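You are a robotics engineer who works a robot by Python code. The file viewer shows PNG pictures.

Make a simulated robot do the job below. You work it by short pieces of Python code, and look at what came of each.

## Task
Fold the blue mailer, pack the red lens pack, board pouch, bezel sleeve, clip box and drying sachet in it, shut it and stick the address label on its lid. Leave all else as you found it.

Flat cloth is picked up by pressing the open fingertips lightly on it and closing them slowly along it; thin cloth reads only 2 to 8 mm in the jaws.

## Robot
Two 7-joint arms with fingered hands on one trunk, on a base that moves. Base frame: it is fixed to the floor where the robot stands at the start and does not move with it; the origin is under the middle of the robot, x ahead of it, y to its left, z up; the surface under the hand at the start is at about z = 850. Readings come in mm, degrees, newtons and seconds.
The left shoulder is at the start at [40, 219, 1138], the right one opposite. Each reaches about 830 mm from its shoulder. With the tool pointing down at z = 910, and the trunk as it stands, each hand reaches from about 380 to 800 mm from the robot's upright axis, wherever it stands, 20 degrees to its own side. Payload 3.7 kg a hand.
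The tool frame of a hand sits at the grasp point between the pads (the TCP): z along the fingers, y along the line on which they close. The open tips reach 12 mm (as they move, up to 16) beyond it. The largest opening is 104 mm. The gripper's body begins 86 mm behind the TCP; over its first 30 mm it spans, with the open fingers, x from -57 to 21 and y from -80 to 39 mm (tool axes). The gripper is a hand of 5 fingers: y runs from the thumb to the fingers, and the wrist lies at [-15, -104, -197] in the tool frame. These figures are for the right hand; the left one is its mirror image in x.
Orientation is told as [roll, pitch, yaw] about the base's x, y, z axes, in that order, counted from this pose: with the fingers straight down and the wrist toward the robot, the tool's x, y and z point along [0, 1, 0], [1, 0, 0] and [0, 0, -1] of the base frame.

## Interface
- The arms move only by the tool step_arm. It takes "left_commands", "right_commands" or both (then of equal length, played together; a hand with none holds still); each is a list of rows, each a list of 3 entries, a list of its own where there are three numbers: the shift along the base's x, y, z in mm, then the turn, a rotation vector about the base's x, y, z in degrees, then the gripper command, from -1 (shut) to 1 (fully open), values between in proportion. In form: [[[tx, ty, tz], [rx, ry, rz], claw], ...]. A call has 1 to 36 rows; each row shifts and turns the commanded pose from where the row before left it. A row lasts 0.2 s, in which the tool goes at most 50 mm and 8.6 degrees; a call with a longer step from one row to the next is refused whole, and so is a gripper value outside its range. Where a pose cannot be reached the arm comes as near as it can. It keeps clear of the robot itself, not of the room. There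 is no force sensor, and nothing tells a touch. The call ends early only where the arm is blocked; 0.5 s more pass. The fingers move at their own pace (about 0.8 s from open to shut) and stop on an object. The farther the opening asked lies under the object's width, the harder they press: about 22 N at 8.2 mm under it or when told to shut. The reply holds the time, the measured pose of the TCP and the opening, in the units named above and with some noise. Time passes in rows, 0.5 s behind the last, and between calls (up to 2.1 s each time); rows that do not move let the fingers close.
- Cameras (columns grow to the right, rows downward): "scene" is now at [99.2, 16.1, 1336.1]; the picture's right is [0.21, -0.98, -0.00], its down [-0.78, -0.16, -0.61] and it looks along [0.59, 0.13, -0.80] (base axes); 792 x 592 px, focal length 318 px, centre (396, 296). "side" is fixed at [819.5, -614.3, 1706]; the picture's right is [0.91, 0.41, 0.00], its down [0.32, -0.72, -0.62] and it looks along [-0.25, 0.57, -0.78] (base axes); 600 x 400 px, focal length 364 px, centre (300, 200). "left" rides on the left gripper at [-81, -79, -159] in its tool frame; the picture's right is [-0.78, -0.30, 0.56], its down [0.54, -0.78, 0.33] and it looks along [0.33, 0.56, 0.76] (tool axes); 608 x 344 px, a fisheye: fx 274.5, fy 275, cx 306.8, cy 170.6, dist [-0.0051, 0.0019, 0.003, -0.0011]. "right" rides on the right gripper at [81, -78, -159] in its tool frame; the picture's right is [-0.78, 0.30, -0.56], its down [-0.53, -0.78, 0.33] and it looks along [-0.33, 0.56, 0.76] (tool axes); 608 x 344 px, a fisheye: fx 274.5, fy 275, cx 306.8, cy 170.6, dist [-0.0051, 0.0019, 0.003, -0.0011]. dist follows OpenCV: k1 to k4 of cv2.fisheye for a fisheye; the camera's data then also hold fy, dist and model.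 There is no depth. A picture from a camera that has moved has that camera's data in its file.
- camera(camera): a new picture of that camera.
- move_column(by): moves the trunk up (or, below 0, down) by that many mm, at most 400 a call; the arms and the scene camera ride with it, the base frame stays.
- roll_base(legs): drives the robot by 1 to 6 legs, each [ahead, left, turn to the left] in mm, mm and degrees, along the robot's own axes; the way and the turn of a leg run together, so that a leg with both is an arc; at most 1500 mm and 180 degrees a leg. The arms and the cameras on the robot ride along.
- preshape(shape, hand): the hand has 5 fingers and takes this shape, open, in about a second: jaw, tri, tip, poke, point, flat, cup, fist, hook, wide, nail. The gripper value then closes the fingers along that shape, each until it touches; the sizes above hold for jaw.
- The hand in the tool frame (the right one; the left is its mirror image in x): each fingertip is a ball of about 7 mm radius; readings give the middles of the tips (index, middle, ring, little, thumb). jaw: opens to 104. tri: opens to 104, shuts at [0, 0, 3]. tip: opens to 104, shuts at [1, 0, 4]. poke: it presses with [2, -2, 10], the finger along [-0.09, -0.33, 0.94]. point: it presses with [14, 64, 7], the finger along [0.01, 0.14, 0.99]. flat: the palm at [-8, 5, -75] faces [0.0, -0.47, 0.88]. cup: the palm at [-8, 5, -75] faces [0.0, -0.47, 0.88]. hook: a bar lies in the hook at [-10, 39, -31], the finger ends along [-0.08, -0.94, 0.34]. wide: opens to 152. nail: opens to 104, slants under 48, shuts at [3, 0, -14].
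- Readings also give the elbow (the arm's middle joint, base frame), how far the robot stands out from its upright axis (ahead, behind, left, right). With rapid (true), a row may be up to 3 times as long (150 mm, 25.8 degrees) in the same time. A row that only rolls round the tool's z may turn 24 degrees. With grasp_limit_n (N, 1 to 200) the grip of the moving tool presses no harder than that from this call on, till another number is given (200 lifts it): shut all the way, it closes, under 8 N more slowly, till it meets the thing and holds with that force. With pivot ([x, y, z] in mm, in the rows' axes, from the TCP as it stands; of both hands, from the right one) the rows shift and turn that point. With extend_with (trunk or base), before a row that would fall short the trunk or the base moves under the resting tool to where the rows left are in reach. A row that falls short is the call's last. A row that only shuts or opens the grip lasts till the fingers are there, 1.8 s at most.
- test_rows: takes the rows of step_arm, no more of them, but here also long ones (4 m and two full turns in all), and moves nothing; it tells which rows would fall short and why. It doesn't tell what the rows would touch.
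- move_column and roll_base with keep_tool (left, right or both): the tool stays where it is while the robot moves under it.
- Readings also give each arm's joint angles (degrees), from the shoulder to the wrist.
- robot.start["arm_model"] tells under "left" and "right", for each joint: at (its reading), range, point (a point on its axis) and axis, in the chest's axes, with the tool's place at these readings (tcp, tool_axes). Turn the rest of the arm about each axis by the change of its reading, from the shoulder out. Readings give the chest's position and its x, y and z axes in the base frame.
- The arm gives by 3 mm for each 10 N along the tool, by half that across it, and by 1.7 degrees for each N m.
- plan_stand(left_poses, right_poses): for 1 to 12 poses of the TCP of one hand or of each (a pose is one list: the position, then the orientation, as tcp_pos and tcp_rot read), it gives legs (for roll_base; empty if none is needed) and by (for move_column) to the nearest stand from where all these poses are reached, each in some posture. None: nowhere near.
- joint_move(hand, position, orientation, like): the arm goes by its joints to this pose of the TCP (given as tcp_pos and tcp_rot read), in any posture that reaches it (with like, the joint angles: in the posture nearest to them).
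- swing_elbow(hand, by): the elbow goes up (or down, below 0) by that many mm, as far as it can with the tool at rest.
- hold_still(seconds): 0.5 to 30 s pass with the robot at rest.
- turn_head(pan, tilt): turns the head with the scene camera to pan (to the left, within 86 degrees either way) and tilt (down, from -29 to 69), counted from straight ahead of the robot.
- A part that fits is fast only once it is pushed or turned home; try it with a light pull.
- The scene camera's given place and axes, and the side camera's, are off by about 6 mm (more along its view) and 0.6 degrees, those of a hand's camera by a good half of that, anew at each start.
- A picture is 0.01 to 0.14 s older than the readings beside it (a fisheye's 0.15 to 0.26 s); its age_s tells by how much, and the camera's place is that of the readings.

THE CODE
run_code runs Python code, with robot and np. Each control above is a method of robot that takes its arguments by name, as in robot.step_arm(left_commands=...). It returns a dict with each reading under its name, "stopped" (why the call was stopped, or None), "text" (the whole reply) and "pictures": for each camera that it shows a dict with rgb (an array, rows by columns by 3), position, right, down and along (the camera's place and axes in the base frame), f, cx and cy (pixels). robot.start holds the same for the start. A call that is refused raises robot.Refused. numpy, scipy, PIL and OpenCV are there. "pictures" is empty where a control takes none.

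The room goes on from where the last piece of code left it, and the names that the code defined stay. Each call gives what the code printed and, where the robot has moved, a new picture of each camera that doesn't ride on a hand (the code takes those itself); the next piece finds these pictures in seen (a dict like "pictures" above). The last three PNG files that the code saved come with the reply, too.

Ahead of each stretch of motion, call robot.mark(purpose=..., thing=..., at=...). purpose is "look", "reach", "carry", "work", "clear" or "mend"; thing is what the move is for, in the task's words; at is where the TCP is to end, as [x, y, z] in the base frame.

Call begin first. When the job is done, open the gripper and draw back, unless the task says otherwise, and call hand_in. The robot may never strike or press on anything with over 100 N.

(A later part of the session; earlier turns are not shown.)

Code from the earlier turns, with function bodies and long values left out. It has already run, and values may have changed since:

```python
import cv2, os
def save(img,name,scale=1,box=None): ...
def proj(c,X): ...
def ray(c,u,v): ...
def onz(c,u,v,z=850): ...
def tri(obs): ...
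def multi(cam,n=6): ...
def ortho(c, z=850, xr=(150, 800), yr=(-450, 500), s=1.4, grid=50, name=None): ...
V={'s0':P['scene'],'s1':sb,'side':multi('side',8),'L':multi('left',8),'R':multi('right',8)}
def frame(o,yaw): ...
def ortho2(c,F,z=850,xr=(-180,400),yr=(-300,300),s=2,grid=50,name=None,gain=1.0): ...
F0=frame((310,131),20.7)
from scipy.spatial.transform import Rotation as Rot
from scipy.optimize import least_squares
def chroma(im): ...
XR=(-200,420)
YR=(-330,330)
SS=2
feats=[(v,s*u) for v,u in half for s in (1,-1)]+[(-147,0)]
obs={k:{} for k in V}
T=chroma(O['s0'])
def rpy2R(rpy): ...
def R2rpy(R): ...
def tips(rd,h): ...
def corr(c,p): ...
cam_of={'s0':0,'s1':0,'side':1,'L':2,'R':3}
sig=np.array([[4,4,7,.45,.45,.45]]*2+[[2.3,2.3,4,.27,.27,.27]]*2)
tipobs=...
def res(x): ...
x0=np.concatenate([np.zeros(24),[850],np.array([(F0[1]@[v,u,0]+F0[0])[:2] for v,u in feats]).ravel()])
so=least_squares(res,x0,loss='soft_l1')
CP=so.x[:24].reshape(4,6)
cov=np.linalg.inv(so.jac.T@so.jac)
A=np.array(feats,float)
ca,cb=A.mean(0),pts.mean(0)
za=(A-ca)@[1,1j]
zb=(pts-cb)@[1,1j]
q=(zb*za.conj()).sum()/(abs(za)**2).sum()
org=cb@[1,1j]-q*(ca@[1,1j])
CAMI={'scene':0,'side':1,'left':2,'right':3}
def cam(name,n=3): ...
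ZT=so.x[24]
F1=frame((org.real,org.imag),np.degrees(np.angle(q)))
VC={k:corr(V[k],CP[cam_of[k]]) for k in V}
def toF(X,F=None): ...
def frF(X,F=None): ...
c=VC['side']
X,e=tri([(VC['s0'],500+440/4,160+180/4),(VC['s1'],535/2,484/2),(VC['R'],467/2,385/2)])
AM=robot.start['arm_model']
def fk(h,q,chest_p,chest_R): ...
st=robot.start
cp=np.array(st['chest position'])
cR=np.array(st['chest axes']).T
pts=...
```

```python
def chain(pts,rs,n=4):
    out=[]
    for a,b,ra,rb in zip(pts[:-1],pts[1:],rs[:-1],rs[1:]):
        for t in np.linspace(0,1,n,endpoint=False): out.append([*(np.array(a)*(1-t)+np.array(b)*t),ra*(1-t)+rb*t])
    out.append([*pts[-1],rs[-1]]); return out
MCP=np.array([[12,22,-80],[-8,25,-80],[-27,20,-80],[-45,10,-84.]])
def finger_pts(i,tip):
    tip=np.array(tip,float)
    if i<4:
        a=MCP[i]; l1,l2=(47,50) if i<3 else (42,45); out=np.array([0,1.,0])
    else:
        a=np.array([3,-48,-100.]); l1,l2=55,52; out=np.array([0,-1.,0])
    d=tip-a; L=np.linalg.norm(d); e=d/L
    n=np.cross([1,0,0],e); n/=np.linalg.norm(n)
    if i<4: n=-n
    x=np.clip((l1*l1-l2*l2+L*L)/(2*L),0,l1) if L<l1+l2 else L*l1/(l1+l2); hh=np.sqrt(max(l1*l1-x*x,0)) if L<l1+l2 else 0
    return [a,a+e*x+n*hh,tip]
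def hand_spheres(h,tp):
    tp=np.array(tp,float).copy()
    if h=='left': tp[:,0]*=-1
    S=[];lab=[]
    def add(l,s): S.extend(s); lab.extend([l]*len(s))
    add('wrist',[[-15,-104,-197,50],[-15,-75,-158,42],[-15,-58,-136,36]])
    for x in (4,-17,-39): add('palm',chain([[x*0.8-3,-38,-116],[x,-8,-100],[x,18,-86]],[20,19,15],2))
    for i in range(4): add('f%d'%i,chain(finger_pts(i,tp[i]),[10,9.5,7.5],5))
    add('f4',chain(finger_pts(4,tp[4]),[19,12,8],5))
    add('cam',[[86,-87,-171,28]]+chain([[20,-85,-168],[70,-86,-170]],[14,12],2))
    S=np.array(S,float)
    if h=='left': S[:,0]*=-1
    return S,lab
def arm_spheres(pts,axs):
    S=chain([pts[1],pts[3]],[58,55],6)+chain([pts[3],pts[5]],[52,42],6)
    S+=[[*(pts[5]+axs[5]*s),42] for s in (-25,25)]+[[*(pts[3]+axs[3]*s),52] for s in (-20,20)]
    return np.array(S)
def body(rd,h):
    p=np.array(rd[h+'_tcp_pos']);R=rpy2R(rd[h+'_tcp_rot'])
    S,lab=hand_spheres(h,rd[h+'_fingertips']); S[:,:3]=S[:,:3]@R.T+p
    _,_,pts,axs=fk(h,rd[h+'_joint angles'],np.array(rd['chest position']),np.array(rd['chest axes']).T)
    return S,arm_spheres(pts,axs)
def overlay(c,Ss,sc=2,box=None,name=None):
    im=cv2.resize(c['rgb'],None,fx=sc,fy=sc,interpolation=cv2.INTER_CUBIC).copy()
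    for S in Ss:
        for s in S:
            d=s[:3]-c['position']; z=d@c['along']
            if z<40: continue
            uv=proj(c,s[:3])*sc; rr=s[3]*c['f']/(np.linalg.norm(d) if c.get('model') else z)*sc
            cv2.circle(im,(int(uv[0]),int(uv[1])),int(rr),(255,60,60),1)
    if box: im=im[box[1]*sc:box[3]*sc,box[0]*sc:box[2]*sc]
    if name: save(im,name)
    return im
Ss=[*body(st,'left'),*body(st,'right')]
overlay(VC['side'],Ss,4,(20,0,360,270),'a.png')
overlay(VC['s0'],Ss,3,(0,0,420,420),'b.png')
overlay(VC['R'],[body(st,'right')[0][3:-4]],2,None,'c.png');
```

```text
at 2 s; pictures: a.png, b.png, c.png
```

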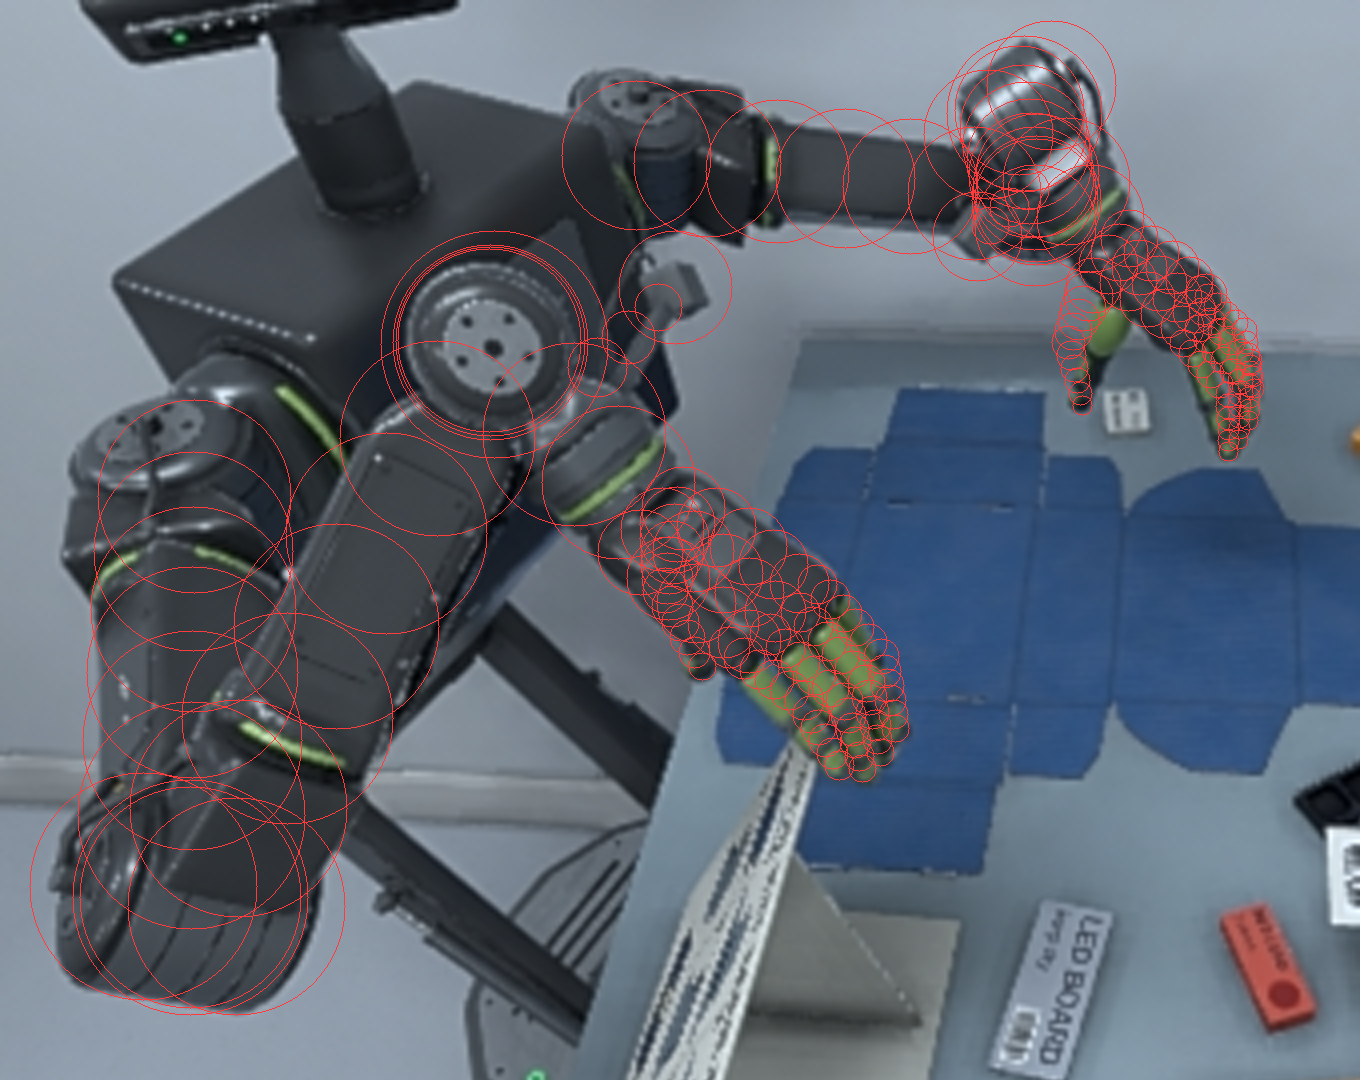

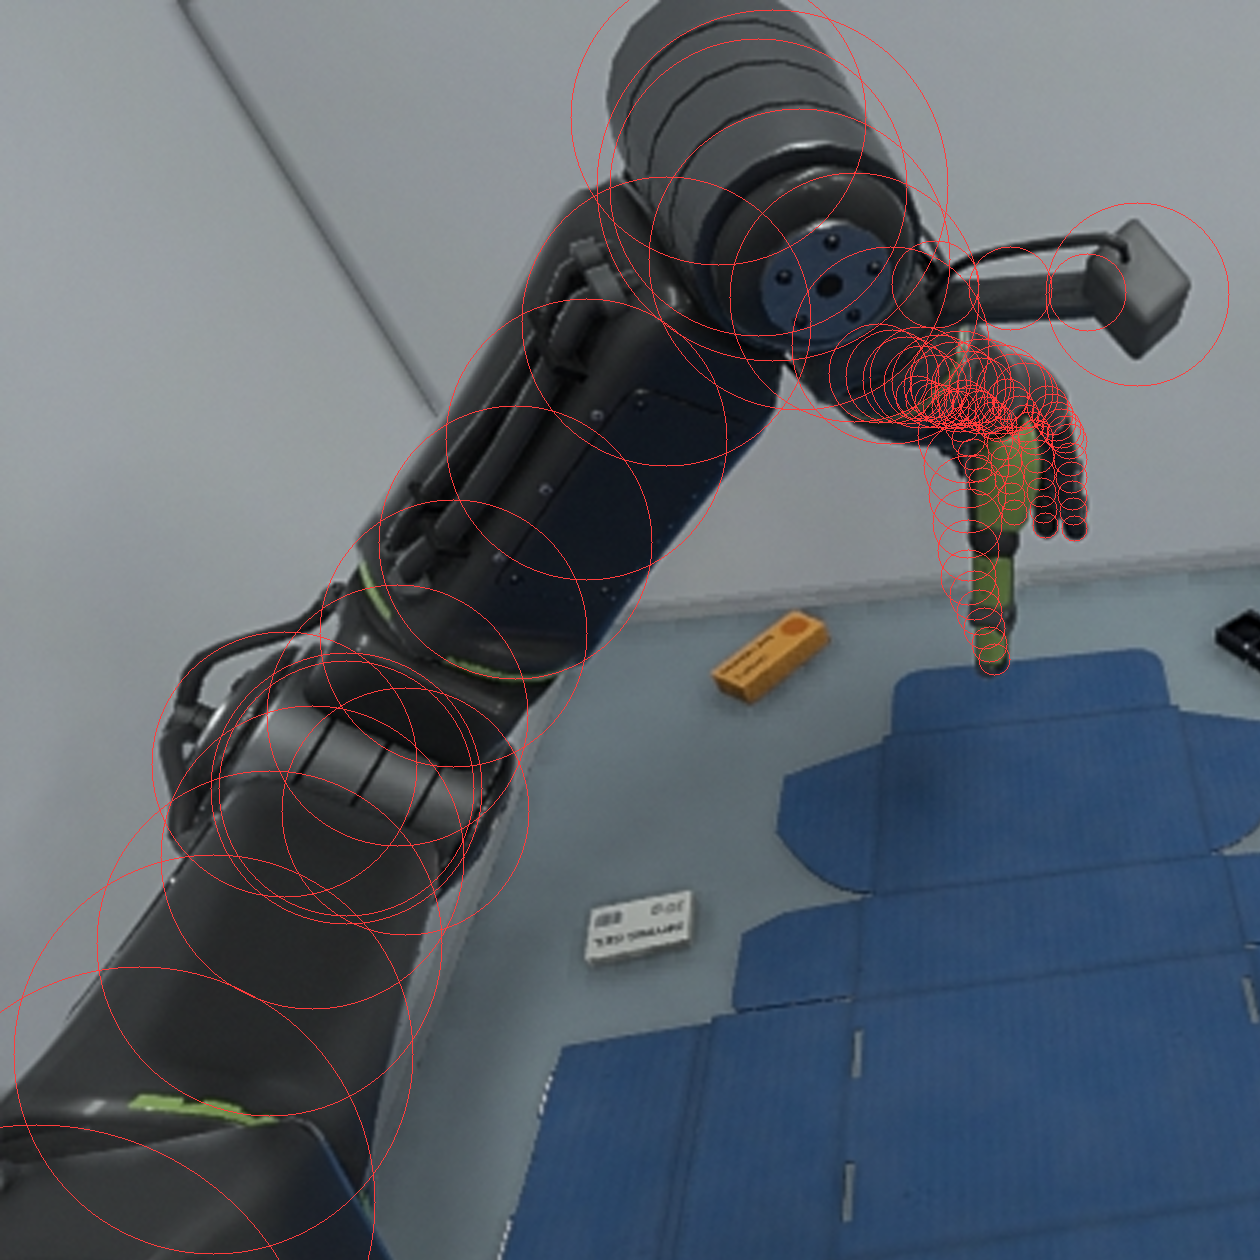

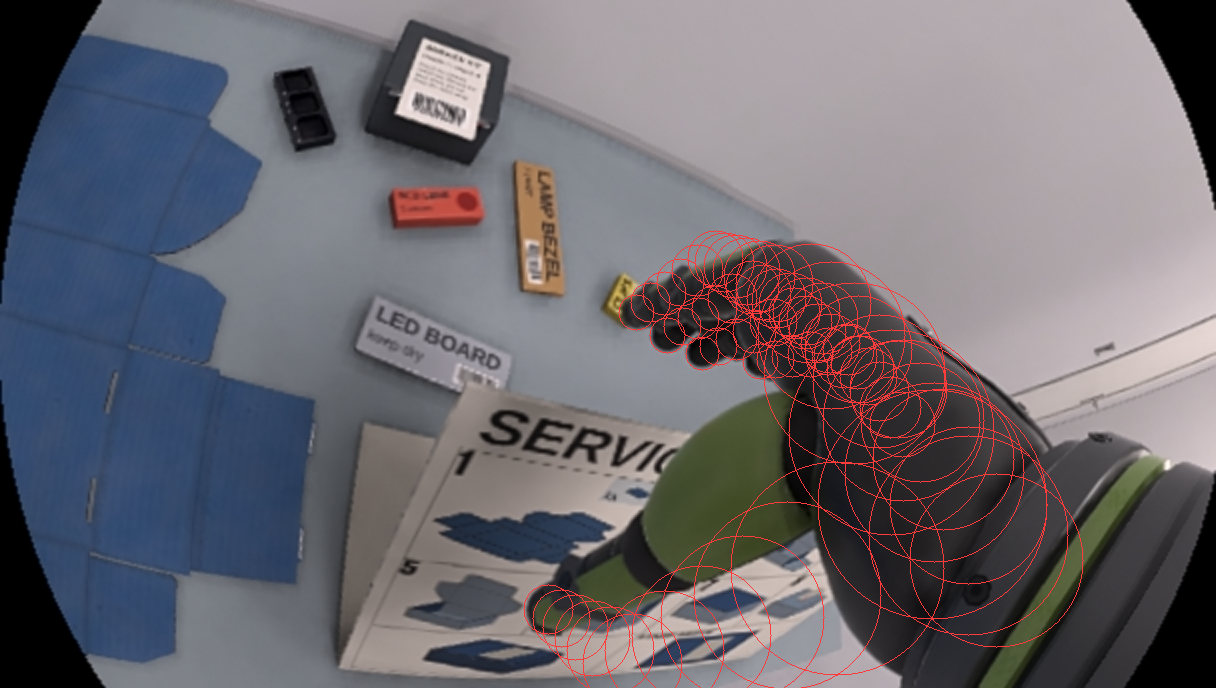

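```python
def finger_pts(i,tip):
    tip=np.array(tip,float)
    if i<4: a=MCP[i]; l1,l2=(45,48) if i<3 else (41,44)
    else: a=np.array([3,-30,-92.]); l1,l2=50,50
    d=tip-a; L=np.linalg.norm(d); e=d/L
    n=np.cross([1,0,0],e); n/=np.linalg.norm(n)
    if i<4: n=-n
    if L<l1+l2: x=np.clip((l1*l1-l2*l2+L*L)/(2*L),0,l1); hh=np.sqrt(max(l1*l1-x*x,0))
    else: x=L*l1/(l1+l2); hh=0
    return [a,a+e*x+n*hh,tip]
YAW=np.degrees(np.angle(q)); ZT=852.
def RF(rpy): return rpy2R(rpy)     # orientation in the table frame
def ik_step(h,qq,p,R,cp,cR,qpref=None,it=40,kn=0.0):
    qq=np.array(qq,float); rg=np.array(AM[h]['range'])
    for _ in range(it):
        pp,RR,pts,axs=fk(h,qq,cp,cR)
        e=np.concatenate([(p-pp)/300,Rot.from_matrix(R@RR.T).as_rotvec()])
        J=np.vstack([np.cross(axs,pp-pts).T/300,axs.T])
        mid=rg.mean(1); hw=(rg[:,1]-rg[:,0])/2; x=(qq-mid)/hw
        W=1/(1+ (np.abs(x)>0.85)*((np.abs(x)-0.85)/0.03)**2)
        Jp=(W[:,None]*J.T)@np.linalg.inv((J*W)@J.T+1e-4*np.eye(6))
        dq=Jp@e
        if qpref is not None: dq+=(np.eye(7)-Jp@J)@np.radians(np.array(qpref)-qq)*kn
        m=np.abs(dq).max()
        if m>0.25: dq*=0.25/m
        qq=np.clip(qq+np.degrees(dq),rg[:,0],rg[:,1])
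        if np.abs(e).max()<1e-3 and qpref is None: break
    return qq,np.linalg.norm(e[:3])*300,np.degrees(np.linalg.norm(e[3:]))
def interp(p0,R0_,p1,R1_,t):
    return p0+(p1-p0)*t, Rot.from_rotvec(Rot.from_matrix(R1_@R0_.T).as_rotvec()*t).as_matrix()@R0_
# room in table frame
BA=np.array([-129,-318,852.]);BB=np.array([19,-322,1115.]);BW=np.array([-19,-418,0.])
def d_rect(X,o,a,b):
    la,lb=np.linalg.norm(a),np.linalg.norm(b); s=np.clip((X-o)@a/la**2,0,1); t=np.clip((X-o)@b/lb**2,0,1)
    return np.linalg.norm(X-(o+s[:,None]*a+t[:,None]*b),axis=1)
def d_box(X,lo,hi):
    d=np.maximum(np.array(lo)-X,X-np.array(hi)); return np.linalg.norm(np.maximum(d,0),axis=1)+np.minimum(d.max(1),0)
def room_clear(S):
    X=S[:,:3];r=S[:,3]
    return {'Lwall':(372-X[:,1]-r).min(),'Bwall':(488-X[:,0]-r).min(),'board':(d_rect(X,BA,BB-BA,BW)-r).min(),
            'table':(d_box(X,[-180,-1100,822],[480,360,ZT])-r).min(),'disp':(d_box(X,[345,-380,850],[460,-250,930])-r).min()}
def sim_path(h,q0,poses,stand,tp=None,verbose=True):
    cp=np.array([stand[0],stand[1],stand[3]]); cR=Rot.from_euler('z',stand[2],degrees=True).as_matrix()
    tp=tp if tp is not None else robot.start[h+'_fingertips']
    qq=np.array(q0,float); p,R,_,_=fk(h,qq,cp,cR); HS,_=hand_spheres(h,tp)
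    for (p1,rpy) in poses:
        p1=np.array(p1,float);R1=RF(rpy); cl={}
        for t in np.linspace(0,1,9)[1:]:
            pp,RR=interp(p,R,p1,R1,t); qq,ep,er=ik_step(h,qq,pp,RR,cp,cR)
            _,_,pts,axs=fk(h,qq,cp,cR); S=HS.copy(); S[:,:3]=S[:,:3]@RR.T+pp
            for k,v in room_clear(np.vstack([S,arm_spheres(pts,axs)])).items(): cl[k]=min(cl.get(k,1e9),round(v))
        p,R=p1,R1
        if verbose: print(h,p1,rpy,'q',qq.round(),'err',round(ep),round(er),'elb',pts[3].round(),cl)
    return qq
for stand in [(-420,-100,0,1190),(-420,-60,-10,1190),(-420,-100,0,1140)]:
    print(stand)
    sim_path('left',st['left_joint angles'],[([260,140,870],[0,8,0]),([200,140,990],[0,8,0]),([60,140,1040],[0,8,0]),([-50,140,1020],[0,10,0])],stand)
    sim_path('right',st['right_joint angles'],[([-30,-100,1100],[0,0,0]),([-49,-40,863],[0,0,0])],stand)
print(RF([0,8,0]).round(2))
```

```text
(-420, -100, 0, 1190)
left [260. 140. 870.] [0, 8, 0] q [ 61.  16. -33.  45.  31. -69.  11.] err 0 0 elb [-105.  196. 1055.] {'Lwall': 14, 'Bwall': 160, 'board': 326, 'table': -2, 'disp': 331}
left [200. 140. 990.] [0, 8, 0] q [ 60.  25. -30.  75.  35. -94.  19.] err 0 0 elb [-119.  242. 1061.] {'Lwall': 62, 'Bwall': 168, 'board': 370, 'table': 13, 'disp': 339}
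left [  60.  140. 1040.] [0, 8, 0] q [  54.   41.  -29.  112.   50. -110.   39.] err 0 0 elb [-171.  318. 1061.] {'Lwall': -11, 'Bwall': 238, 'board': 359, 'table': 125, 'disp': 394}
left [ -50.  140. 1020.] [0, 10, 0] q [  45.   53.  -26.  135.   62. -112.   54.] err 0 0 elb [-230.  368. 1064.] {'Lwall': -59, 'Bwall': 374, 'board': 364, 'table': 142, 'disp': 456}
right [ -30. -100. 1100.] [0, 0, 0] q [  92.   16.  -70.  120. -116.  113.  -87.] err 0 0 elb [ -73. -388. 1210.] {'Lwall': 358, 'Bwall': 405, 'board': 63, 'table': 236, 'disp': 351}
right [-49. -40. 863.] [0, 0, 0] q [  61.    8.  -90.  112. -156.  103.  -84.] err 0 0 elb [-106. -344. 1035.] {'Lwall': 298, 'Bwall': 454, 'board': 14, 'table': -1, 'disp': 354}
(-420, -60, -10, 1190)
left [260. 140. 870.] [0, 8, 0] q [ 51.  27. -29.  63.  30. -76.  20.] err 0 0 elb [ -90.  244. 1025.] {'Lwall': 19, 'Bwall': 160, 'board': 304, 'table': -2, 'disp': 331}
left [200. 140. 990.] [0, 8, 0] q [ 53.  34. -25.  87.  35. -99.  27.] err 0 0 elb [ -93.  278. 1045.] {'Lwall': 27, 'Bwall': 168, 'board': 370, 'table': 13, 'disp': 339}
left [  60.  140. 1040.] [0, 8, 0] q [  50.   51.  -27.  121.   55. -112.   50.] err 0 0 elb [-135.  357. 1073.] {'Lwall': -49, 'Bwall': 238, 'board': 359, 'table': 124, 'disp': 394}
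left [ -50.  140. 1020.] [0, 10, 0] q [  41.   62.  -22.  144.   66. -112.   67.] err 0 0 elb [-181.  400. 1084.] {'Lwall': -90, 'Bwall': 374, 'board': 364, 'table': 146, 'disp': 456}
right [ -30. -100. 1100.] [0, 0, 0] q [  87.   12.  -65.  118. -121.  112.  -98.] err 0 0 elb [-120. -385. 1183.] {'Lwall': 358, 'Bwall': 443, 'board': 44, 'table': 236, 'disp': 366}
right [-49. -40. 863.] [0, 0, 0] q [  60.    7.  -90.  112. -157.   98.  -92.] err 0 0 elb [-153. -347. 1032.] {'Lwall': 298, 'Bwall': 454, 'board': 53, 'table': -1, 'disp': 354}
(-420, -100, 0, 1140)
left [260. 140. 870.] [0, 8, 0] q [ 64.  17. -33.  49.  32. -76.  12.] err 0 0 elb [-100.  203. 1022.] {'Lwall': 13, 'Bwall': 160, 'board': 316, 'table': -2, 'disp': 331}
left [200. 140. 990.] [0, 8, 0] q [ 66.  24. -30.  74.  36. -99.  19.] err 0 0 elb [-106.  240. 1039.] {'Lwall': 64, 'Bwall': 168, 'board': 370, 'table': 13, 'disp': 339}
left [  60.  140. 1040.] [0, 8, 0] q [  66.   43.  -34.  110.   58. -112.   42.] err 0 0 elb [-156.  326. 1056.] {'Lwall': -18, 'Bwall': 238, 'board': 359, 'table': 114, 'disp': 394}
left [ -50.  140. 1020.] [0, 10, 0] q [  60.   55.  -32.  133.   72. -113.   58.] err 0 0 elb [-211.  375. 1061.] {'Lwall': -64, 'Bwall': 374, 'board': 364, 'table': 138, 'disp': 456}
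right [ -30. -100. 1100.] [0, 0, 0] q [ 100.   16.  -67.  116. -109.  113.  -89.] err 0 0 elb [ -78. -386. 1201.] {'Lwall': 358, 'Bwall': 405, 'board': 52, 'table': 236, 'disp': 327}
right [-49. -40. 863.] [0, 0, 0] q [  64.    7.  -85.  116. -150.  109.  -85.] err 0 0 elb [ -95. -337. 1006.] {'Lwall': 298, 'Bwall': 454, 'board': -10, 'table': -1, 'disp': 354}
[[ 0.    0.99 -0.14]
 [ 1.    0.    0.  ]
 [ 0.   -0.14 -0.99]]
at 2 s; pictures: none, as the robot has not moved
```

```python
print('cabinet foot',toF(onz(VC['s1'],703,300,0)).round(), toF(onz(VC['s1'],770,550,0)).round(), toF(onz(VC['s1'],606,277,0)).round())
def show(r):
    global LAST
    LAST=r
    out=f"t={r['clock']} stopped={r['stopped']}"
    for h in ('left','right'):
        R=F1[1].T@rpy2R(r[h+'_tcp_rot'])
        out+=f"\n {h}: F {toF(r[h+'_tcp_pos']).round(1)} rpy {R2rpy(R).round(1)} open {r[h+'_opening']} {r[h+'_shape']} elb {toF(r[h+'_elbow']).round()} q {np.round(r[h+'_joint angles']).astype(int)}"
    x=r['robot x, y, heading']; out+=f"\n robot F {toF([x[0],x[1],0])[:2].round()} hd {x[2]-YAW:.1f} chest z {r['chest position'][2]}"
    extra=[k for k in r if k not in st and k!='pictures']
    for k in extra: out+=f"\n {k}: {r[k]}"
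    print(out); return r
robot.mark(purpose="reach",thing="blue mailer",at=frF([-82,-355,1222]).round().tolist())
r=show(robot.move_column(by=88))
r=show(robot.roll_base(legs=[[-160,-168,21.4]]))
r=show(robot.turn_head(pan=14,tilt=52))
```

```text
cabinet foot [-1291. -2127.     0.] [-1314.  -816.     0.] [ -768. -2090.     0.]
t=3.2 stopped=None
 left: F [ 182.5  -16.5 1138.4] rpy [  0.1   0.3 -21.1] open 103.5 jaw elb [  72.  262. 1154.] q [  70   39  -40  115   53 -110   50]
 right: F [ 3.0000e-01 -3.6840e+02  1.2179e+03] rpy [ -0.1   0.  -21.3] open 103.7 jaw elb [-250. -524. 1235.] q [  89   46  -48  116 -108  112 -123]
 robot F [-342.  -13.] hd -21.4 chest z 1224.0
t=5.5 stopped=None
 left: F [ -42.    39.9 1140. ] rpy [0.1 0.2 0.6] open 103.5 jaw elb [-249.  255. 1150.] q [  70   39  -40  115   53 -111   50]
 right: F [ -80.1 -355.7 1217.4] rpy [0.2 0.  0.5] open 103.7 jaw elb [-256. -587. 1236.] q [  89   46  -48  116 -108  112 -123]
 robot F [-528. -154.] hd 0.5 chest z 1224.8
t=7.1 stopped=None
 left: F [ -40.4   41.1 1139.2] rpy [0.1 0.3 0.7] open 103.5 jaw elb [-249.  255. 1150.] q [  70   39  -40  115   53 -110   50]
 right: F [ -78.1 -353.3 1217.9] rpy [0.1 0.1 0.5] open 103.7 jaw elb [-252. -589. 1237.] q [  89   46  -48  116 -108  112 -123]
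 robot F [-528. -154.] hd 0.5 chest z 1224.7
at 7 s; pictures: scene, side
```

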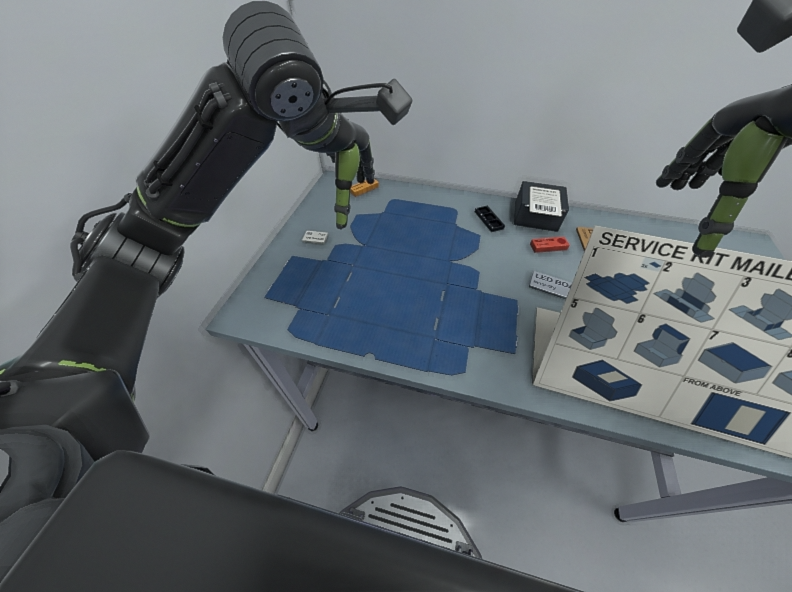

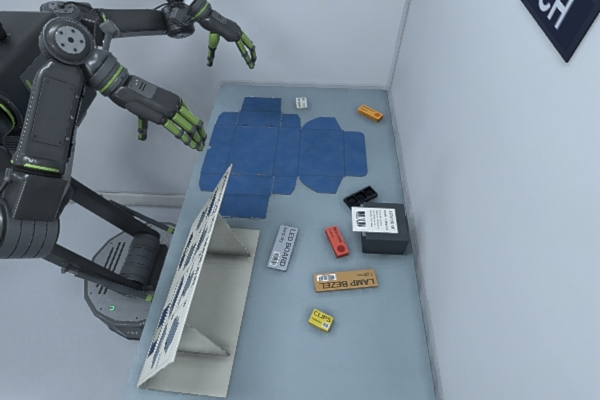

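```python
np.set_printoptions(suppress=True,linewidth=160)
V['s2']=multi('scene',6); V['L2']=multi('left',6); V['R2']=multi('right',6); V['side2']=multi('side',6)
cam_of.update({'s2':0,'L2':2,'R2':3,'side2':1})
def match_view(k):
    I=chroma(ortho2(V[k],F0,xr=XR,yr=YR,s=SS,grid=0)); o={}
    for i,(v,u) in enumerate(feats):
        r0=int((XR[1]-v)*SS);c0=int((YR[1]-u)*SS);h=22 if (v,u)==(-134,188) else 40; m=44
        tp=T[r0-h:r0+h,c0-h:c0+h]
        if r0-h-m<0 or c0-h-m<0: continue
        rs=cv2.matchTemplate(I[r0-h-m:r0+h+m,c0-h-m:c0+h+m],tp,cv2.TM_CCOEFF_NORMED); _,mx,_,(bx,by)=cv2.minMaxLoc(rs)
        if mx<(0.93 if abs(u)!=113 else 0.7) or bx in(0,rs.shape[1]-1) or by in(0,rs.shape[0]-1): continue
        dx=0.5*(rs[by,bx-1]-rs[by,bx+1])/(rs[by,bx-1]-2*mx+rs[by,bx+1]); dy=0.5*(rs[by-1,bx]-rs[by+1,bx])/(rs[by-1,bx]-2*mx+rs[by+1,bx])
        o[i]=proj(V[k],F0[1]@np.array([v-(by+dy-m)/SS,u-(bx+dx-m)/SS,850])+F0[0])
    return o
for k in ('s2','L2','R2','side2'): obs[k]=match_view(k); print(k,len(obs[k]))
so=least_squares(res,so.x,loss='soft_l1')
CP=so.x[:24].reshape(4,6); print(CP.round(2), so.x[24], np.sqrt(np.mean(so.fun**2)))
cov=np.linalg.inv(so.jac.T@so.jac); print('sd z',np.sqrt(cov[24,24]), np.sqrt(np.diag(cov))[25:29])
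pts=so.x[25:].reshape(-1,2); cb=pts.mean(0); zb=(pts-cb)@[1,1j]; q_=(zb*za.conj()).sum()/(abs(za)**2).sum()
org=cb@[1,1j]-q_*(ca@[1,1j]); print('scale',abs(q_),'yaw',np.degrees(np.angle(q_)),'origin',toF([org.real,org.imag,0]))
for k in V:
    c=corr(V[k],CP[cam_of[k]]); e=np.array([proj(c,[*pts[i],so.x[24]])-uv for i,uv in obs[k].items()]); print(k,e.mean(0).round(2),e.std(0).round(2))
def Tm(axis,ang,pt):
    M=np.eye(4); M[:3,:3]=Rot.from_rotvec(np.array(axis,float)*np.radians(ang)).as_matrix(); M[:3,3]=np.array(pt)-M[:3,:3]@np.array(pt,float); return M
def rect(v0,v1,u0,u1): return [(v0,u0),(v1,u0),(v1,u1),(v0,u1)]
def blank(b):
    g=lambda k:b.get(k,0.)
    B=Tm([0,0,1],g('yaw'),[0,0,0]); B[:3,3]=[g('v'),g('u'),b.get('z',ZT+1)]
    Tf=B@Tm([0,1,0],g('F'),[-76.5,0,0]); Tb=B@Tm([0,-1,0],g('B'),[76.5,0,0]); Tl=Tb@Tm([0,-1,0],g('lid'),[153.5,0,0]); Tt=Tl@Tm([0,-1,0],g('tuck'),[301,0,0])
    Ps={'base':(B,rect(-76.5,76.5,-120,120)),'F':(Tf,rect(-154,-76.5,-117,117)),'B':(Tb,rect(76.5,153.5,-117,117)),'lid':(Tl,rect(153.5,301,-109,109)),
        'tuck':(Tt,[(301,-104),(355,-104),(368,-99),(373,-86),(373,86),(368,99),(355,104),(301,104)])}
    for s,n in ((1,'L'),(-1,'R')):
        m=lambda L:[(v,s*u) for v,u in L]
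        Ps['eF'+n]=(Tf@Tm([s,0,0],g('eF'+n),[0,s*117,0]),m([(-80,117),(-80,185),(-84,189),(-136,189),(-149,165),(-152,117)]))
        Ps['eB'+n]=(Tb@Tm([s,0,0],g('eB'+n),[0,s*117,0]),m([(80,117),(80,185),(84,189),(136,189),(149,165),(152,117)]))
        Ps['w'+n]=(Tl@Tm([s,0,0],g('w'+n),[0,s*109,0]),m([(156,109),(160,124),(169,139),(189,159),(217,178),(271,178),(294,109)]))
        To=B@Tm([s,0,0],g('o'+n),[0,s*120,0]); Ts=To@Tm([s,0,0],g('i'+n)/2,[0,s*199,0]); Ti=Ts@Tm([s,0,0],g('i'+n)/2,[0,s*206,0])
        Ps['o'+n]=(To,m(rect(-77.5,77.5,120,199))); Ps['s'+n]=(Ts,m(rect(-74,74,199,206))); Ps['i'+n]=(Ti,m([(-74,206),(74,206),(71,280.5),(-71,280.5)]))
    return {k:(np.array([[v,u,0,1] for v,u in poly])@M.T)[:,:3] for k,(M,poly) in Ps.items()}
def drawb(c,b,sc=3,box=None,name=None,col=(255,255,0),gain=1.3,S=None):
    im=cv2.resize(c['rgb'],None,fx=sc,fy=sc,interpolation=cv2.INTER_CUBIC); im=np.clip(im*float(gain),0,255).astype(np.uint8)
    ov=im.copy()
    if b is not None:
      for k,Pp in blank(b).items():
        for a,b_ in zip(Pp,np.roll(Pp,-1,0)):
            X=frF(a+np.linspace(0,1,8)[:,None]*(b_-a))
            if ((X-c['position'])@c['along']).min()<20: continue
            uv=proj(c,X)*sc-0.5
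            cv2.polylines(ov,[np.round(uv*16).astype(np.int32)],False,col,1,cv2.LINE_AA,4)
    if S is not None:
        for s in S:
            X=frF(s[:3]); d=X-c['position']; uv=proj(c,X)*sc; cv2.circle(ov,(int(uv[0]),int(uv[1])),int(s[3]*c['f']/np.linalg.norm(d)*sc),(255,60,60),1,cv2.LINE_AA)
    im=cv2.addWeighted(im,0.4,ov,0.6,0)
    if box: im=im[int(box[1]*sc):int(box[3]*sc),int(box[0]*sc):int(box[2]*sc)]
    if name: save(im,name)
    return im
bl={}
drawb(corr(V['s2'],CP[0]),bl,5,(250,180,550,390),'a.png')
drawb(corr(V['L2'],CP[2]),bl,2.5,None,'b.png')
save(V['s2']['rgb'],'c.png',6,(520,220,792,460))
```

```text
s2 27
L2 25
R2 23
side2 26
[[-0.73  0.74 -4.    0.8  -0.49 -0.25]
 [-0.41 -4.53 -0.95 -0.13  0.02 -0.09]
 [-0.74 -3.77 -5.83  0.19  0.07  0.25]
 [-1.6   1.91  1.84  0.22  0.57  0.19]] 855.2128878919017 1.4510767141059948
sd z 1.6191607899667488 [1.05436603 1.13367169 0.92257794 0.92631071]
scale 1.0090887118742256 yaw 21.154534981488688 origin [-0.43844727 -1.13057016  0.        ]
s0 [0.03 0.09] [0.1  0.13]
s1 [0.   0.01] [0.17 0.13]
side [-0.06  0.01] [0.46 0.23]
L [-0.22 -0.12] [0.25 0.14]
R [-0.14  0.04] [0.09 0.2 ]
s2 [-0.03 -0.11] [0.14 0.16]
L2 [-0.16  0.33] [1.25 1.68]
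R2 [ 0.09 -0.02] [0.18 0.11]
side2 [-0.09 -0.  ] [0.49 0.22]
at 7 s; pictures: a.png, b.png, c.png
```

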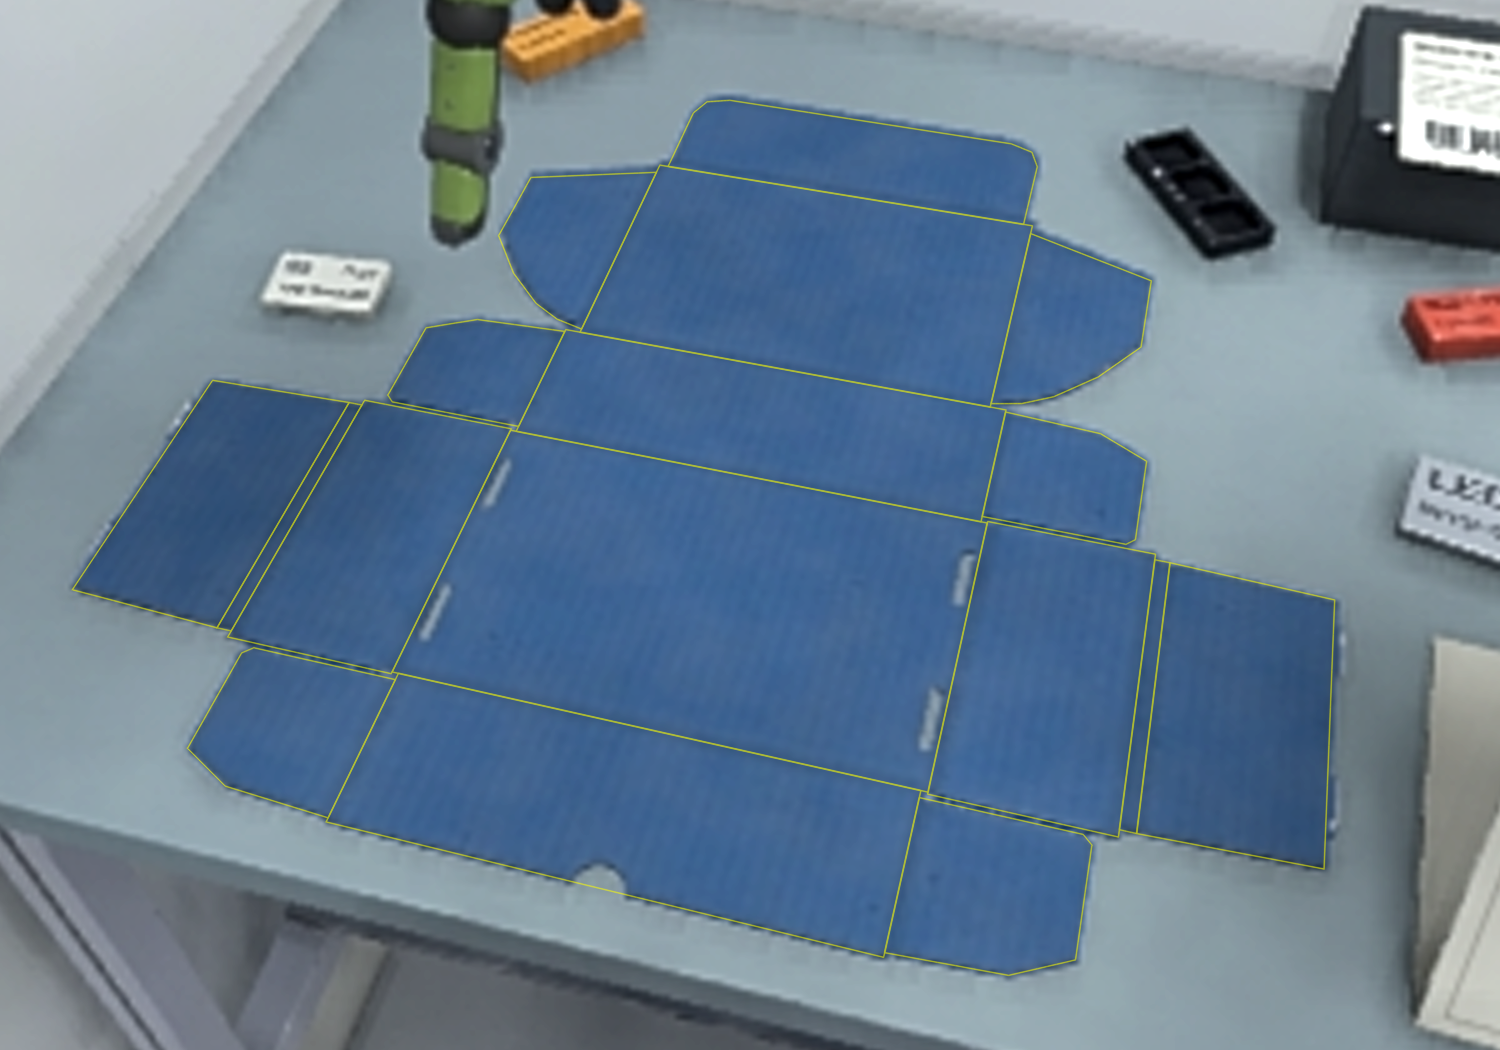

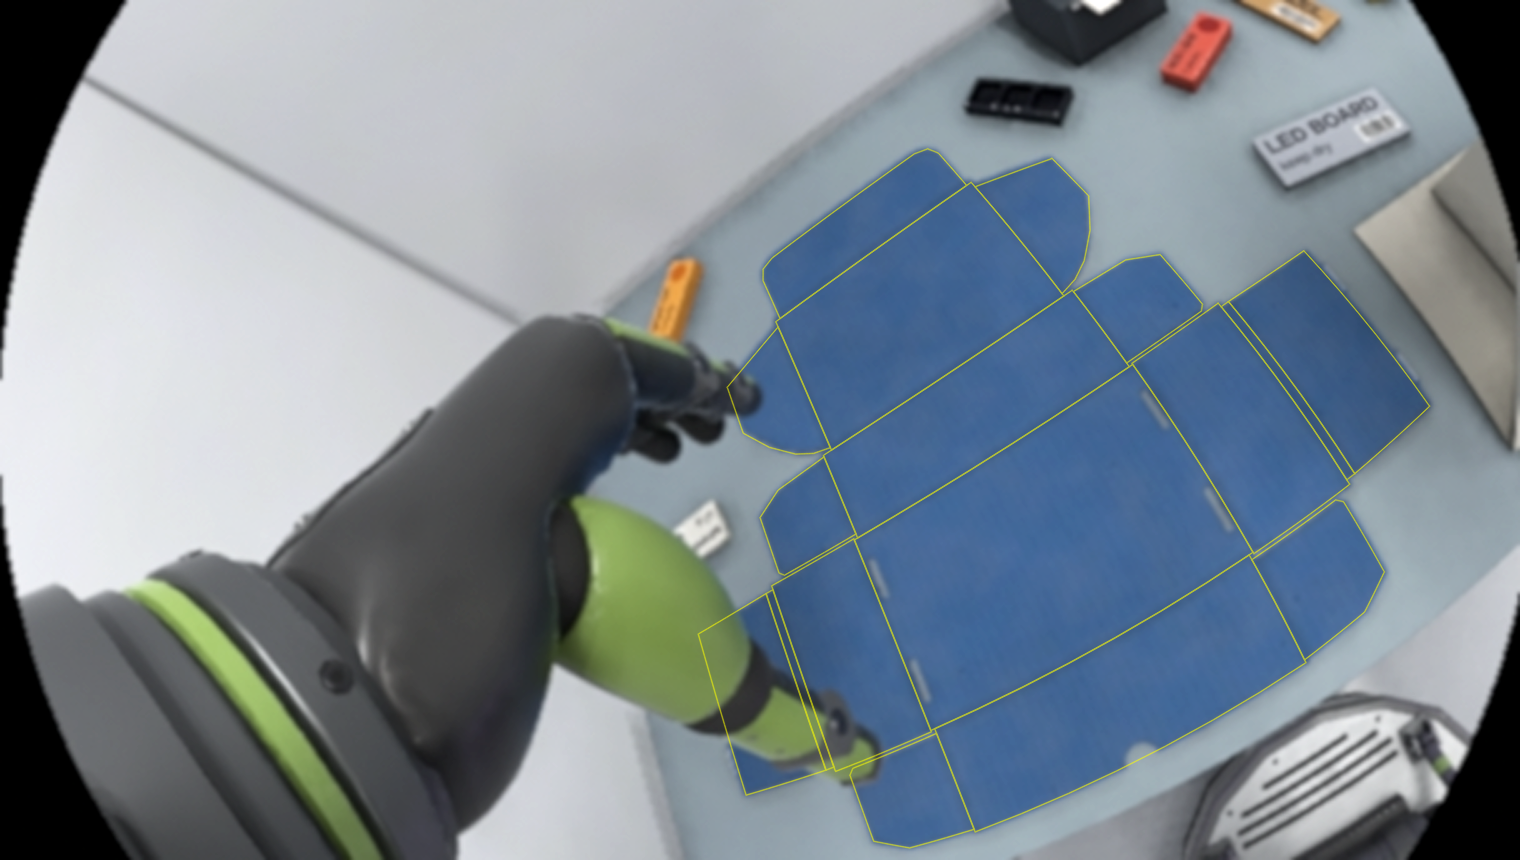

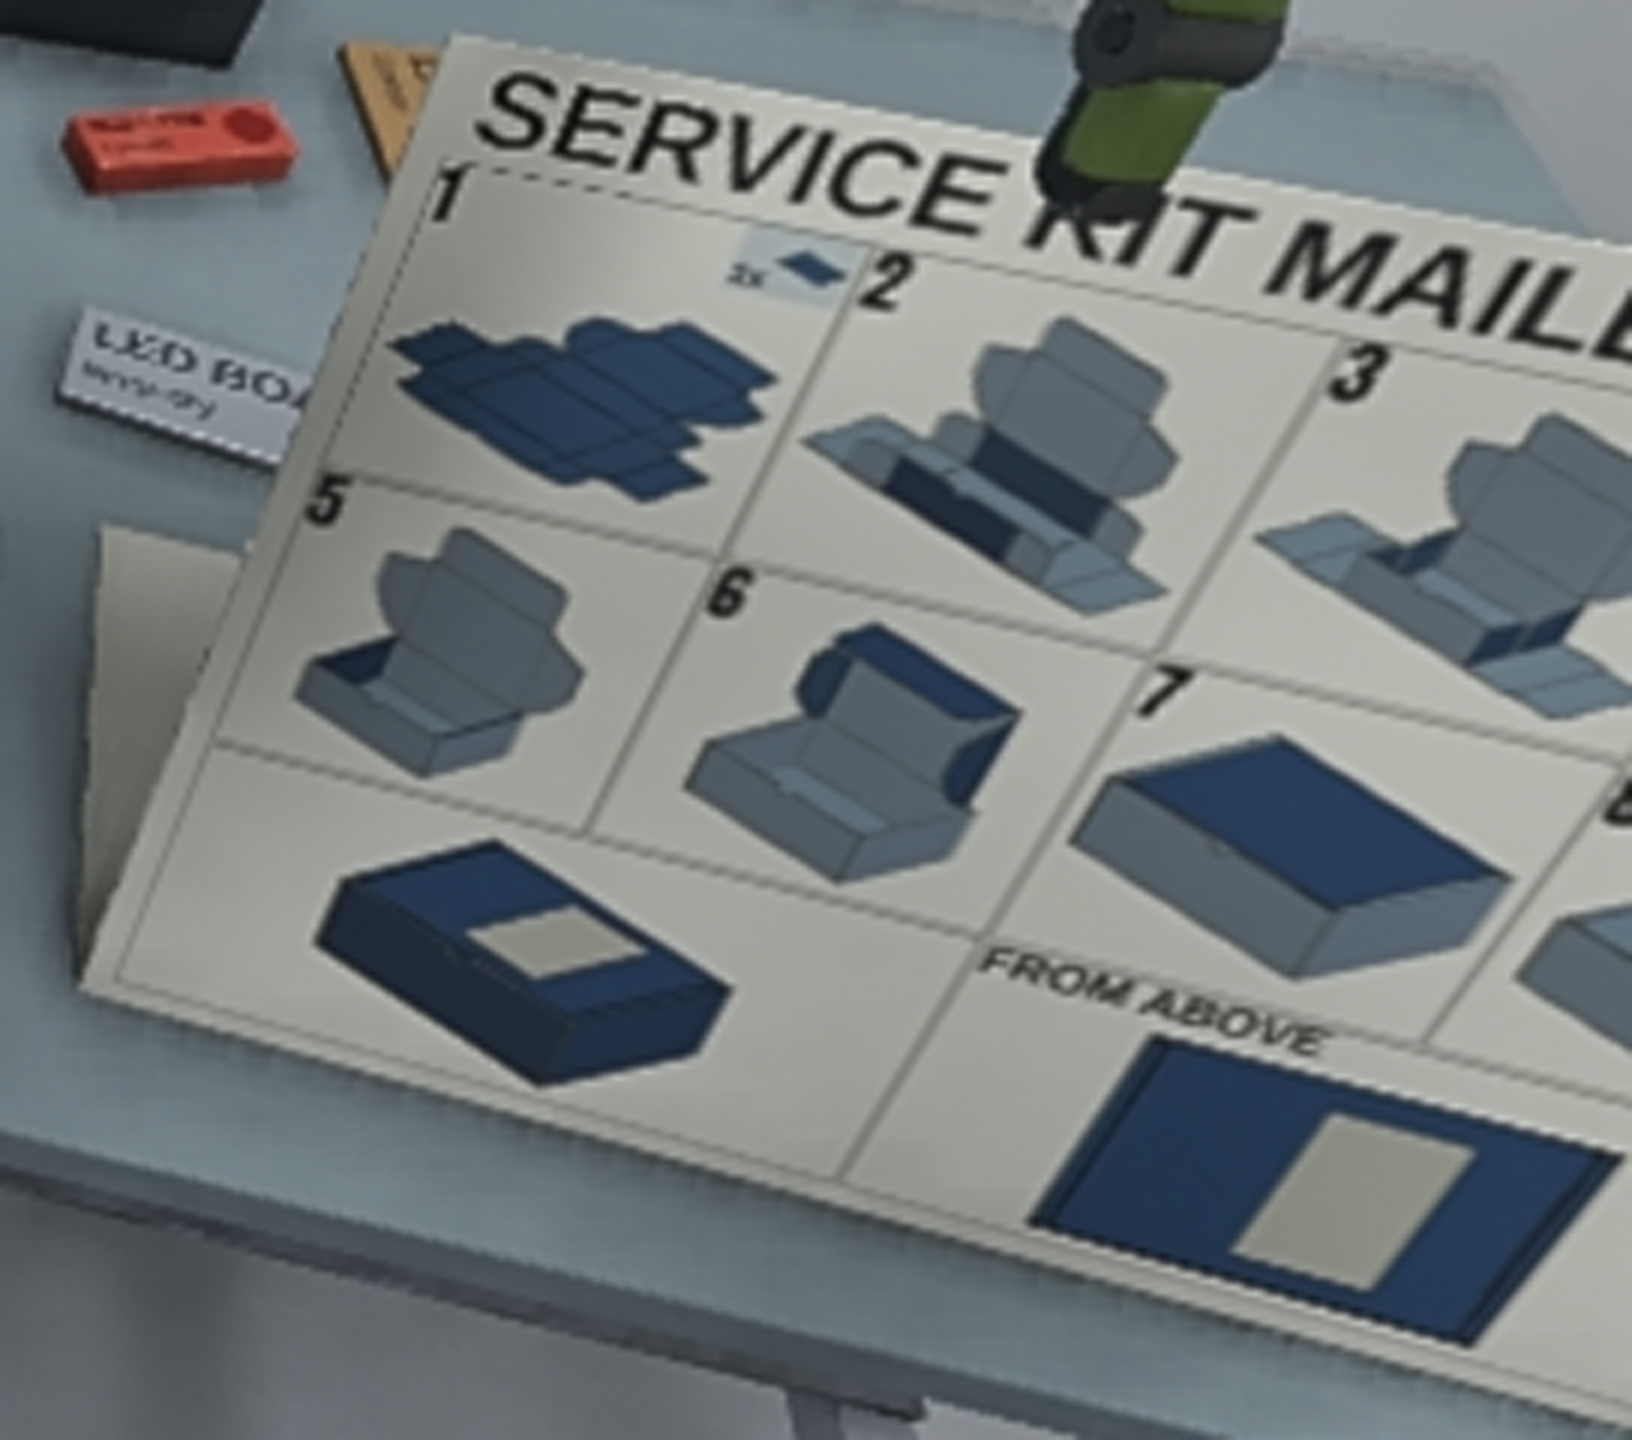

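```python
from scipy.interpolate import PchipInterpolator
ZT=853.
CMD={}; GR={'left':1.0,'right':1.0}
def meas(h,r=None):
    r=r or LAST; return toF(r[h+'_tcp_pos']), F1[1].T@rpy2R(r[h+'_tcp_rot'])
def sync(*hs):
    for h in hs or ('left','right'): CMD[h]=meas(h)
def tipsF(h,r=None):
    r=r or LAST; p,R=meas(h,r); return p+np.array(r[h+'_fingertips'])@R.T
def asR(o): 
    o=np.array(o,float); return o if o.shape==(3,3) else RF(o)
def dense(h,wps,ns):
    p0,R0_=CMD[h]; Ps=[p0];Rs=[R0_];G=[GR[h]]
    for w in wps:
        Ps.append(np.array(w[0],float) if w[0] is not None else Ps[-1]); Rs.append(asR(w[1]) if len(w)>1 and w[1] is not None else Rs[-1]); G.append(w[2] if len(w)>2 and w[2] is not None else G[-1])
    t=np.concatenate([[0],np.cumsum(ns)]); tt=np.arange(1,t[-1]+1)
    Pd=PchipInterpolator(t,np.array(Ps))(tt); Gd=np.interp(tt,t,G); Rd=[]
    for x in tt:
        i=np.searchsorted(t,x)-1; Rd.append(interp(p0,Rs[i],p0,Rs[i+1],(x-t[i])/(t[i+1]-t[i]))[1])
    return list(zip(Pd,Rd,Gd))
def rows_of(h,D):
    p,R=CMD[h]; rows=[]
    for p1,R1,g in D:
        rows.append([(F1[1]@(p1-p)).round(3).tolist(),np.degrees(F1[1]@Rot.from_matrix(R1@R.T).as_rotvec()).round(3).tolist(),float(np.clip(round(g,3),-1,1))]); p,R=p1,R1
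    return rows
def d_poly(X,Pp):
    n=np.cross(Pp[1]-Pp[0],Pp[-1]-Pp[0]); n/=np.linalg.norm(n); dn=(X-Pp[0])@n; ins=np.ones(len(X),bool); de=np.full(len(X),1e9); c=Pp.mean(0)
    for a,b in zip(Pp,np.roll(Pp,-1,0)):
        e=b-a; m=np.cross(n,e); m*=np.sign((c-a)@m); ins&=((X-a)@m>=0)
        s=np.clip((X-a)@e/(e@e),0,1); de=np.minimum(de,np.linalg.norm(X-a-s[:,None]*e,axis=1))
    return np.where(ins,np.abs(dn),de)
def blank_clear(S,lab,b,thr=12):
    out={}
    for k,Pp in blank(b).items():
        d=d_poly(S[:,:3],Pp)-S[:,3]-1; i=d.argmin()
        if d[i]<thr: out[k]=(int(round(d[i])),lab[i])
    return out
def chestF():
    return toF(LAST['chest position']), F1[1].T@np.array(LAST['chest axes']).T
def check(DL=None,DR=None,b=None,tp={},every=4):
    cp,cR=chestF(); N=len(DL or DR); Q={h:np.array(LAST[h+'_joint angles']) for h in ('left','right')}; worst={}
    for i in range(N):
        B={}
        for h,D in (('left',DL),('right',DR)):
            p,R=(D[i][:2] if D else CMD[h]); Q[h],ep,er=ik_step(h,Q[h],p,R,cp,cR); _,_,pts,axs=fk(h,Q[h],cp,cR)
            t=tp.get(h,LAST[h+'_fingertips']); t=t(D[i][2] if D else GR[h]) if callable(t) else t
            S,lab=hand_spheres(h,t); S[:,:3]=S[:,:3]@R.T+p; A_=arm_spheres(pts,axs); B[h]=np.vstack([S,A_]); lab=lab+['arm']*len(A_)
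            if D:
                for k,v in room_clear(B[h]).items():
                    if v<worst.get(h[0]+k,(40,0))[0]: worst[h[0]+k]=(int(v),i)
                if ep>2 or er>1: worst[h[0]+'IK']=(int(ep),i)
                if b is not None and (i%every==0 or i==N-1):
                    bc=blank_clear(B[h],lab,b(i) if callable(b) else b)
                    if bc: print('  row',i,h,bc)
        d=(np.linalg.norm(B['left'][:,None,:3]-B['right'][None,:,:3],axis=2)-B['left'][:,None,3]-B['right'][None,:,3]).min()
        if d<worst.get('hands',(60,0))[0]: worst['hands']=(int(d),i)
    print(' check',worst,{h:Q[h].round().astype(int).tolist() for h in Q})
def play(DL=None,DR=None,dry=False,quiet=False,**kw):
    global LAST
    N=len(DL or DR)
    for i0 in range(0,N,36):
        a={}
        for h,D in (('left',DL),('right',DR)):
            if D: a[h+'_commands']=rows_of(h,D[i0:i0+36])
        if dry:
            print(' max step',{k:(round(max(np.linalg.norm(x[0]) for x in v)),round(max(np.linalg.norm(x[1]) for x in v),1)) for k,v in a.items()})
            print(' test:',[l for l in robot.test_rows(**a)['text'].split('\n') if 'fingertips at' not in l]); return
        r=robot.step_arm(**a,**kw); LAST=r
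        for h,D in (('left',DL),('right',DR)):
            if D: e=D[i0:i0+36][-1]; CMD[h]=(e[0].copy(),e[1].copy()); GR[h]=e[2]
        if r['stopped'] or 'short' in r['text']: print(r['text']); show(r); return r
    if not quiet: show(r)
    print(' dev',{h:(meas(h)[0]-CMD[h][0]).round(1).tolist() for h in CMD}); return r
def go(ns,L=None,R=None,dry=False,b=None,tp={},**kw):
    DL=dense('left',L,ns) if L else None; DR=dense('right',R,ns) if R else None
    if dry: check(DL,DR,b,tp)
    return play(DL,DR,dry,**kw)
def mark(purpose,thing,at): robot.mark(purpose=purpose,thing=thing,at=frF(at).round().tolist())
sync()
WL=[([0,90,1090],[0,4,0],0.4),([40,140,1000],[0,8,0],-0.2)]
WR=[([-70,-170,1120],[0,0,0]),([-49,-40,880],[0,0,0])]
go([7,9],L=WL,R=WR,dry=True)
```

```text
check {'hands': (53, 9), 'rtable': (15, 15)} {'left': [50, 36, -27, 90, 41, -94, 21], 'right': [62, -1, -85, 84, -155, 88, -96]}
 max step {'left_commands': (13, np.float64(0.5)), 'right_commands': (34, np.float64(0.1))}
 test: ['every row is in reach']
at 7 s; pictures: scene, side
```

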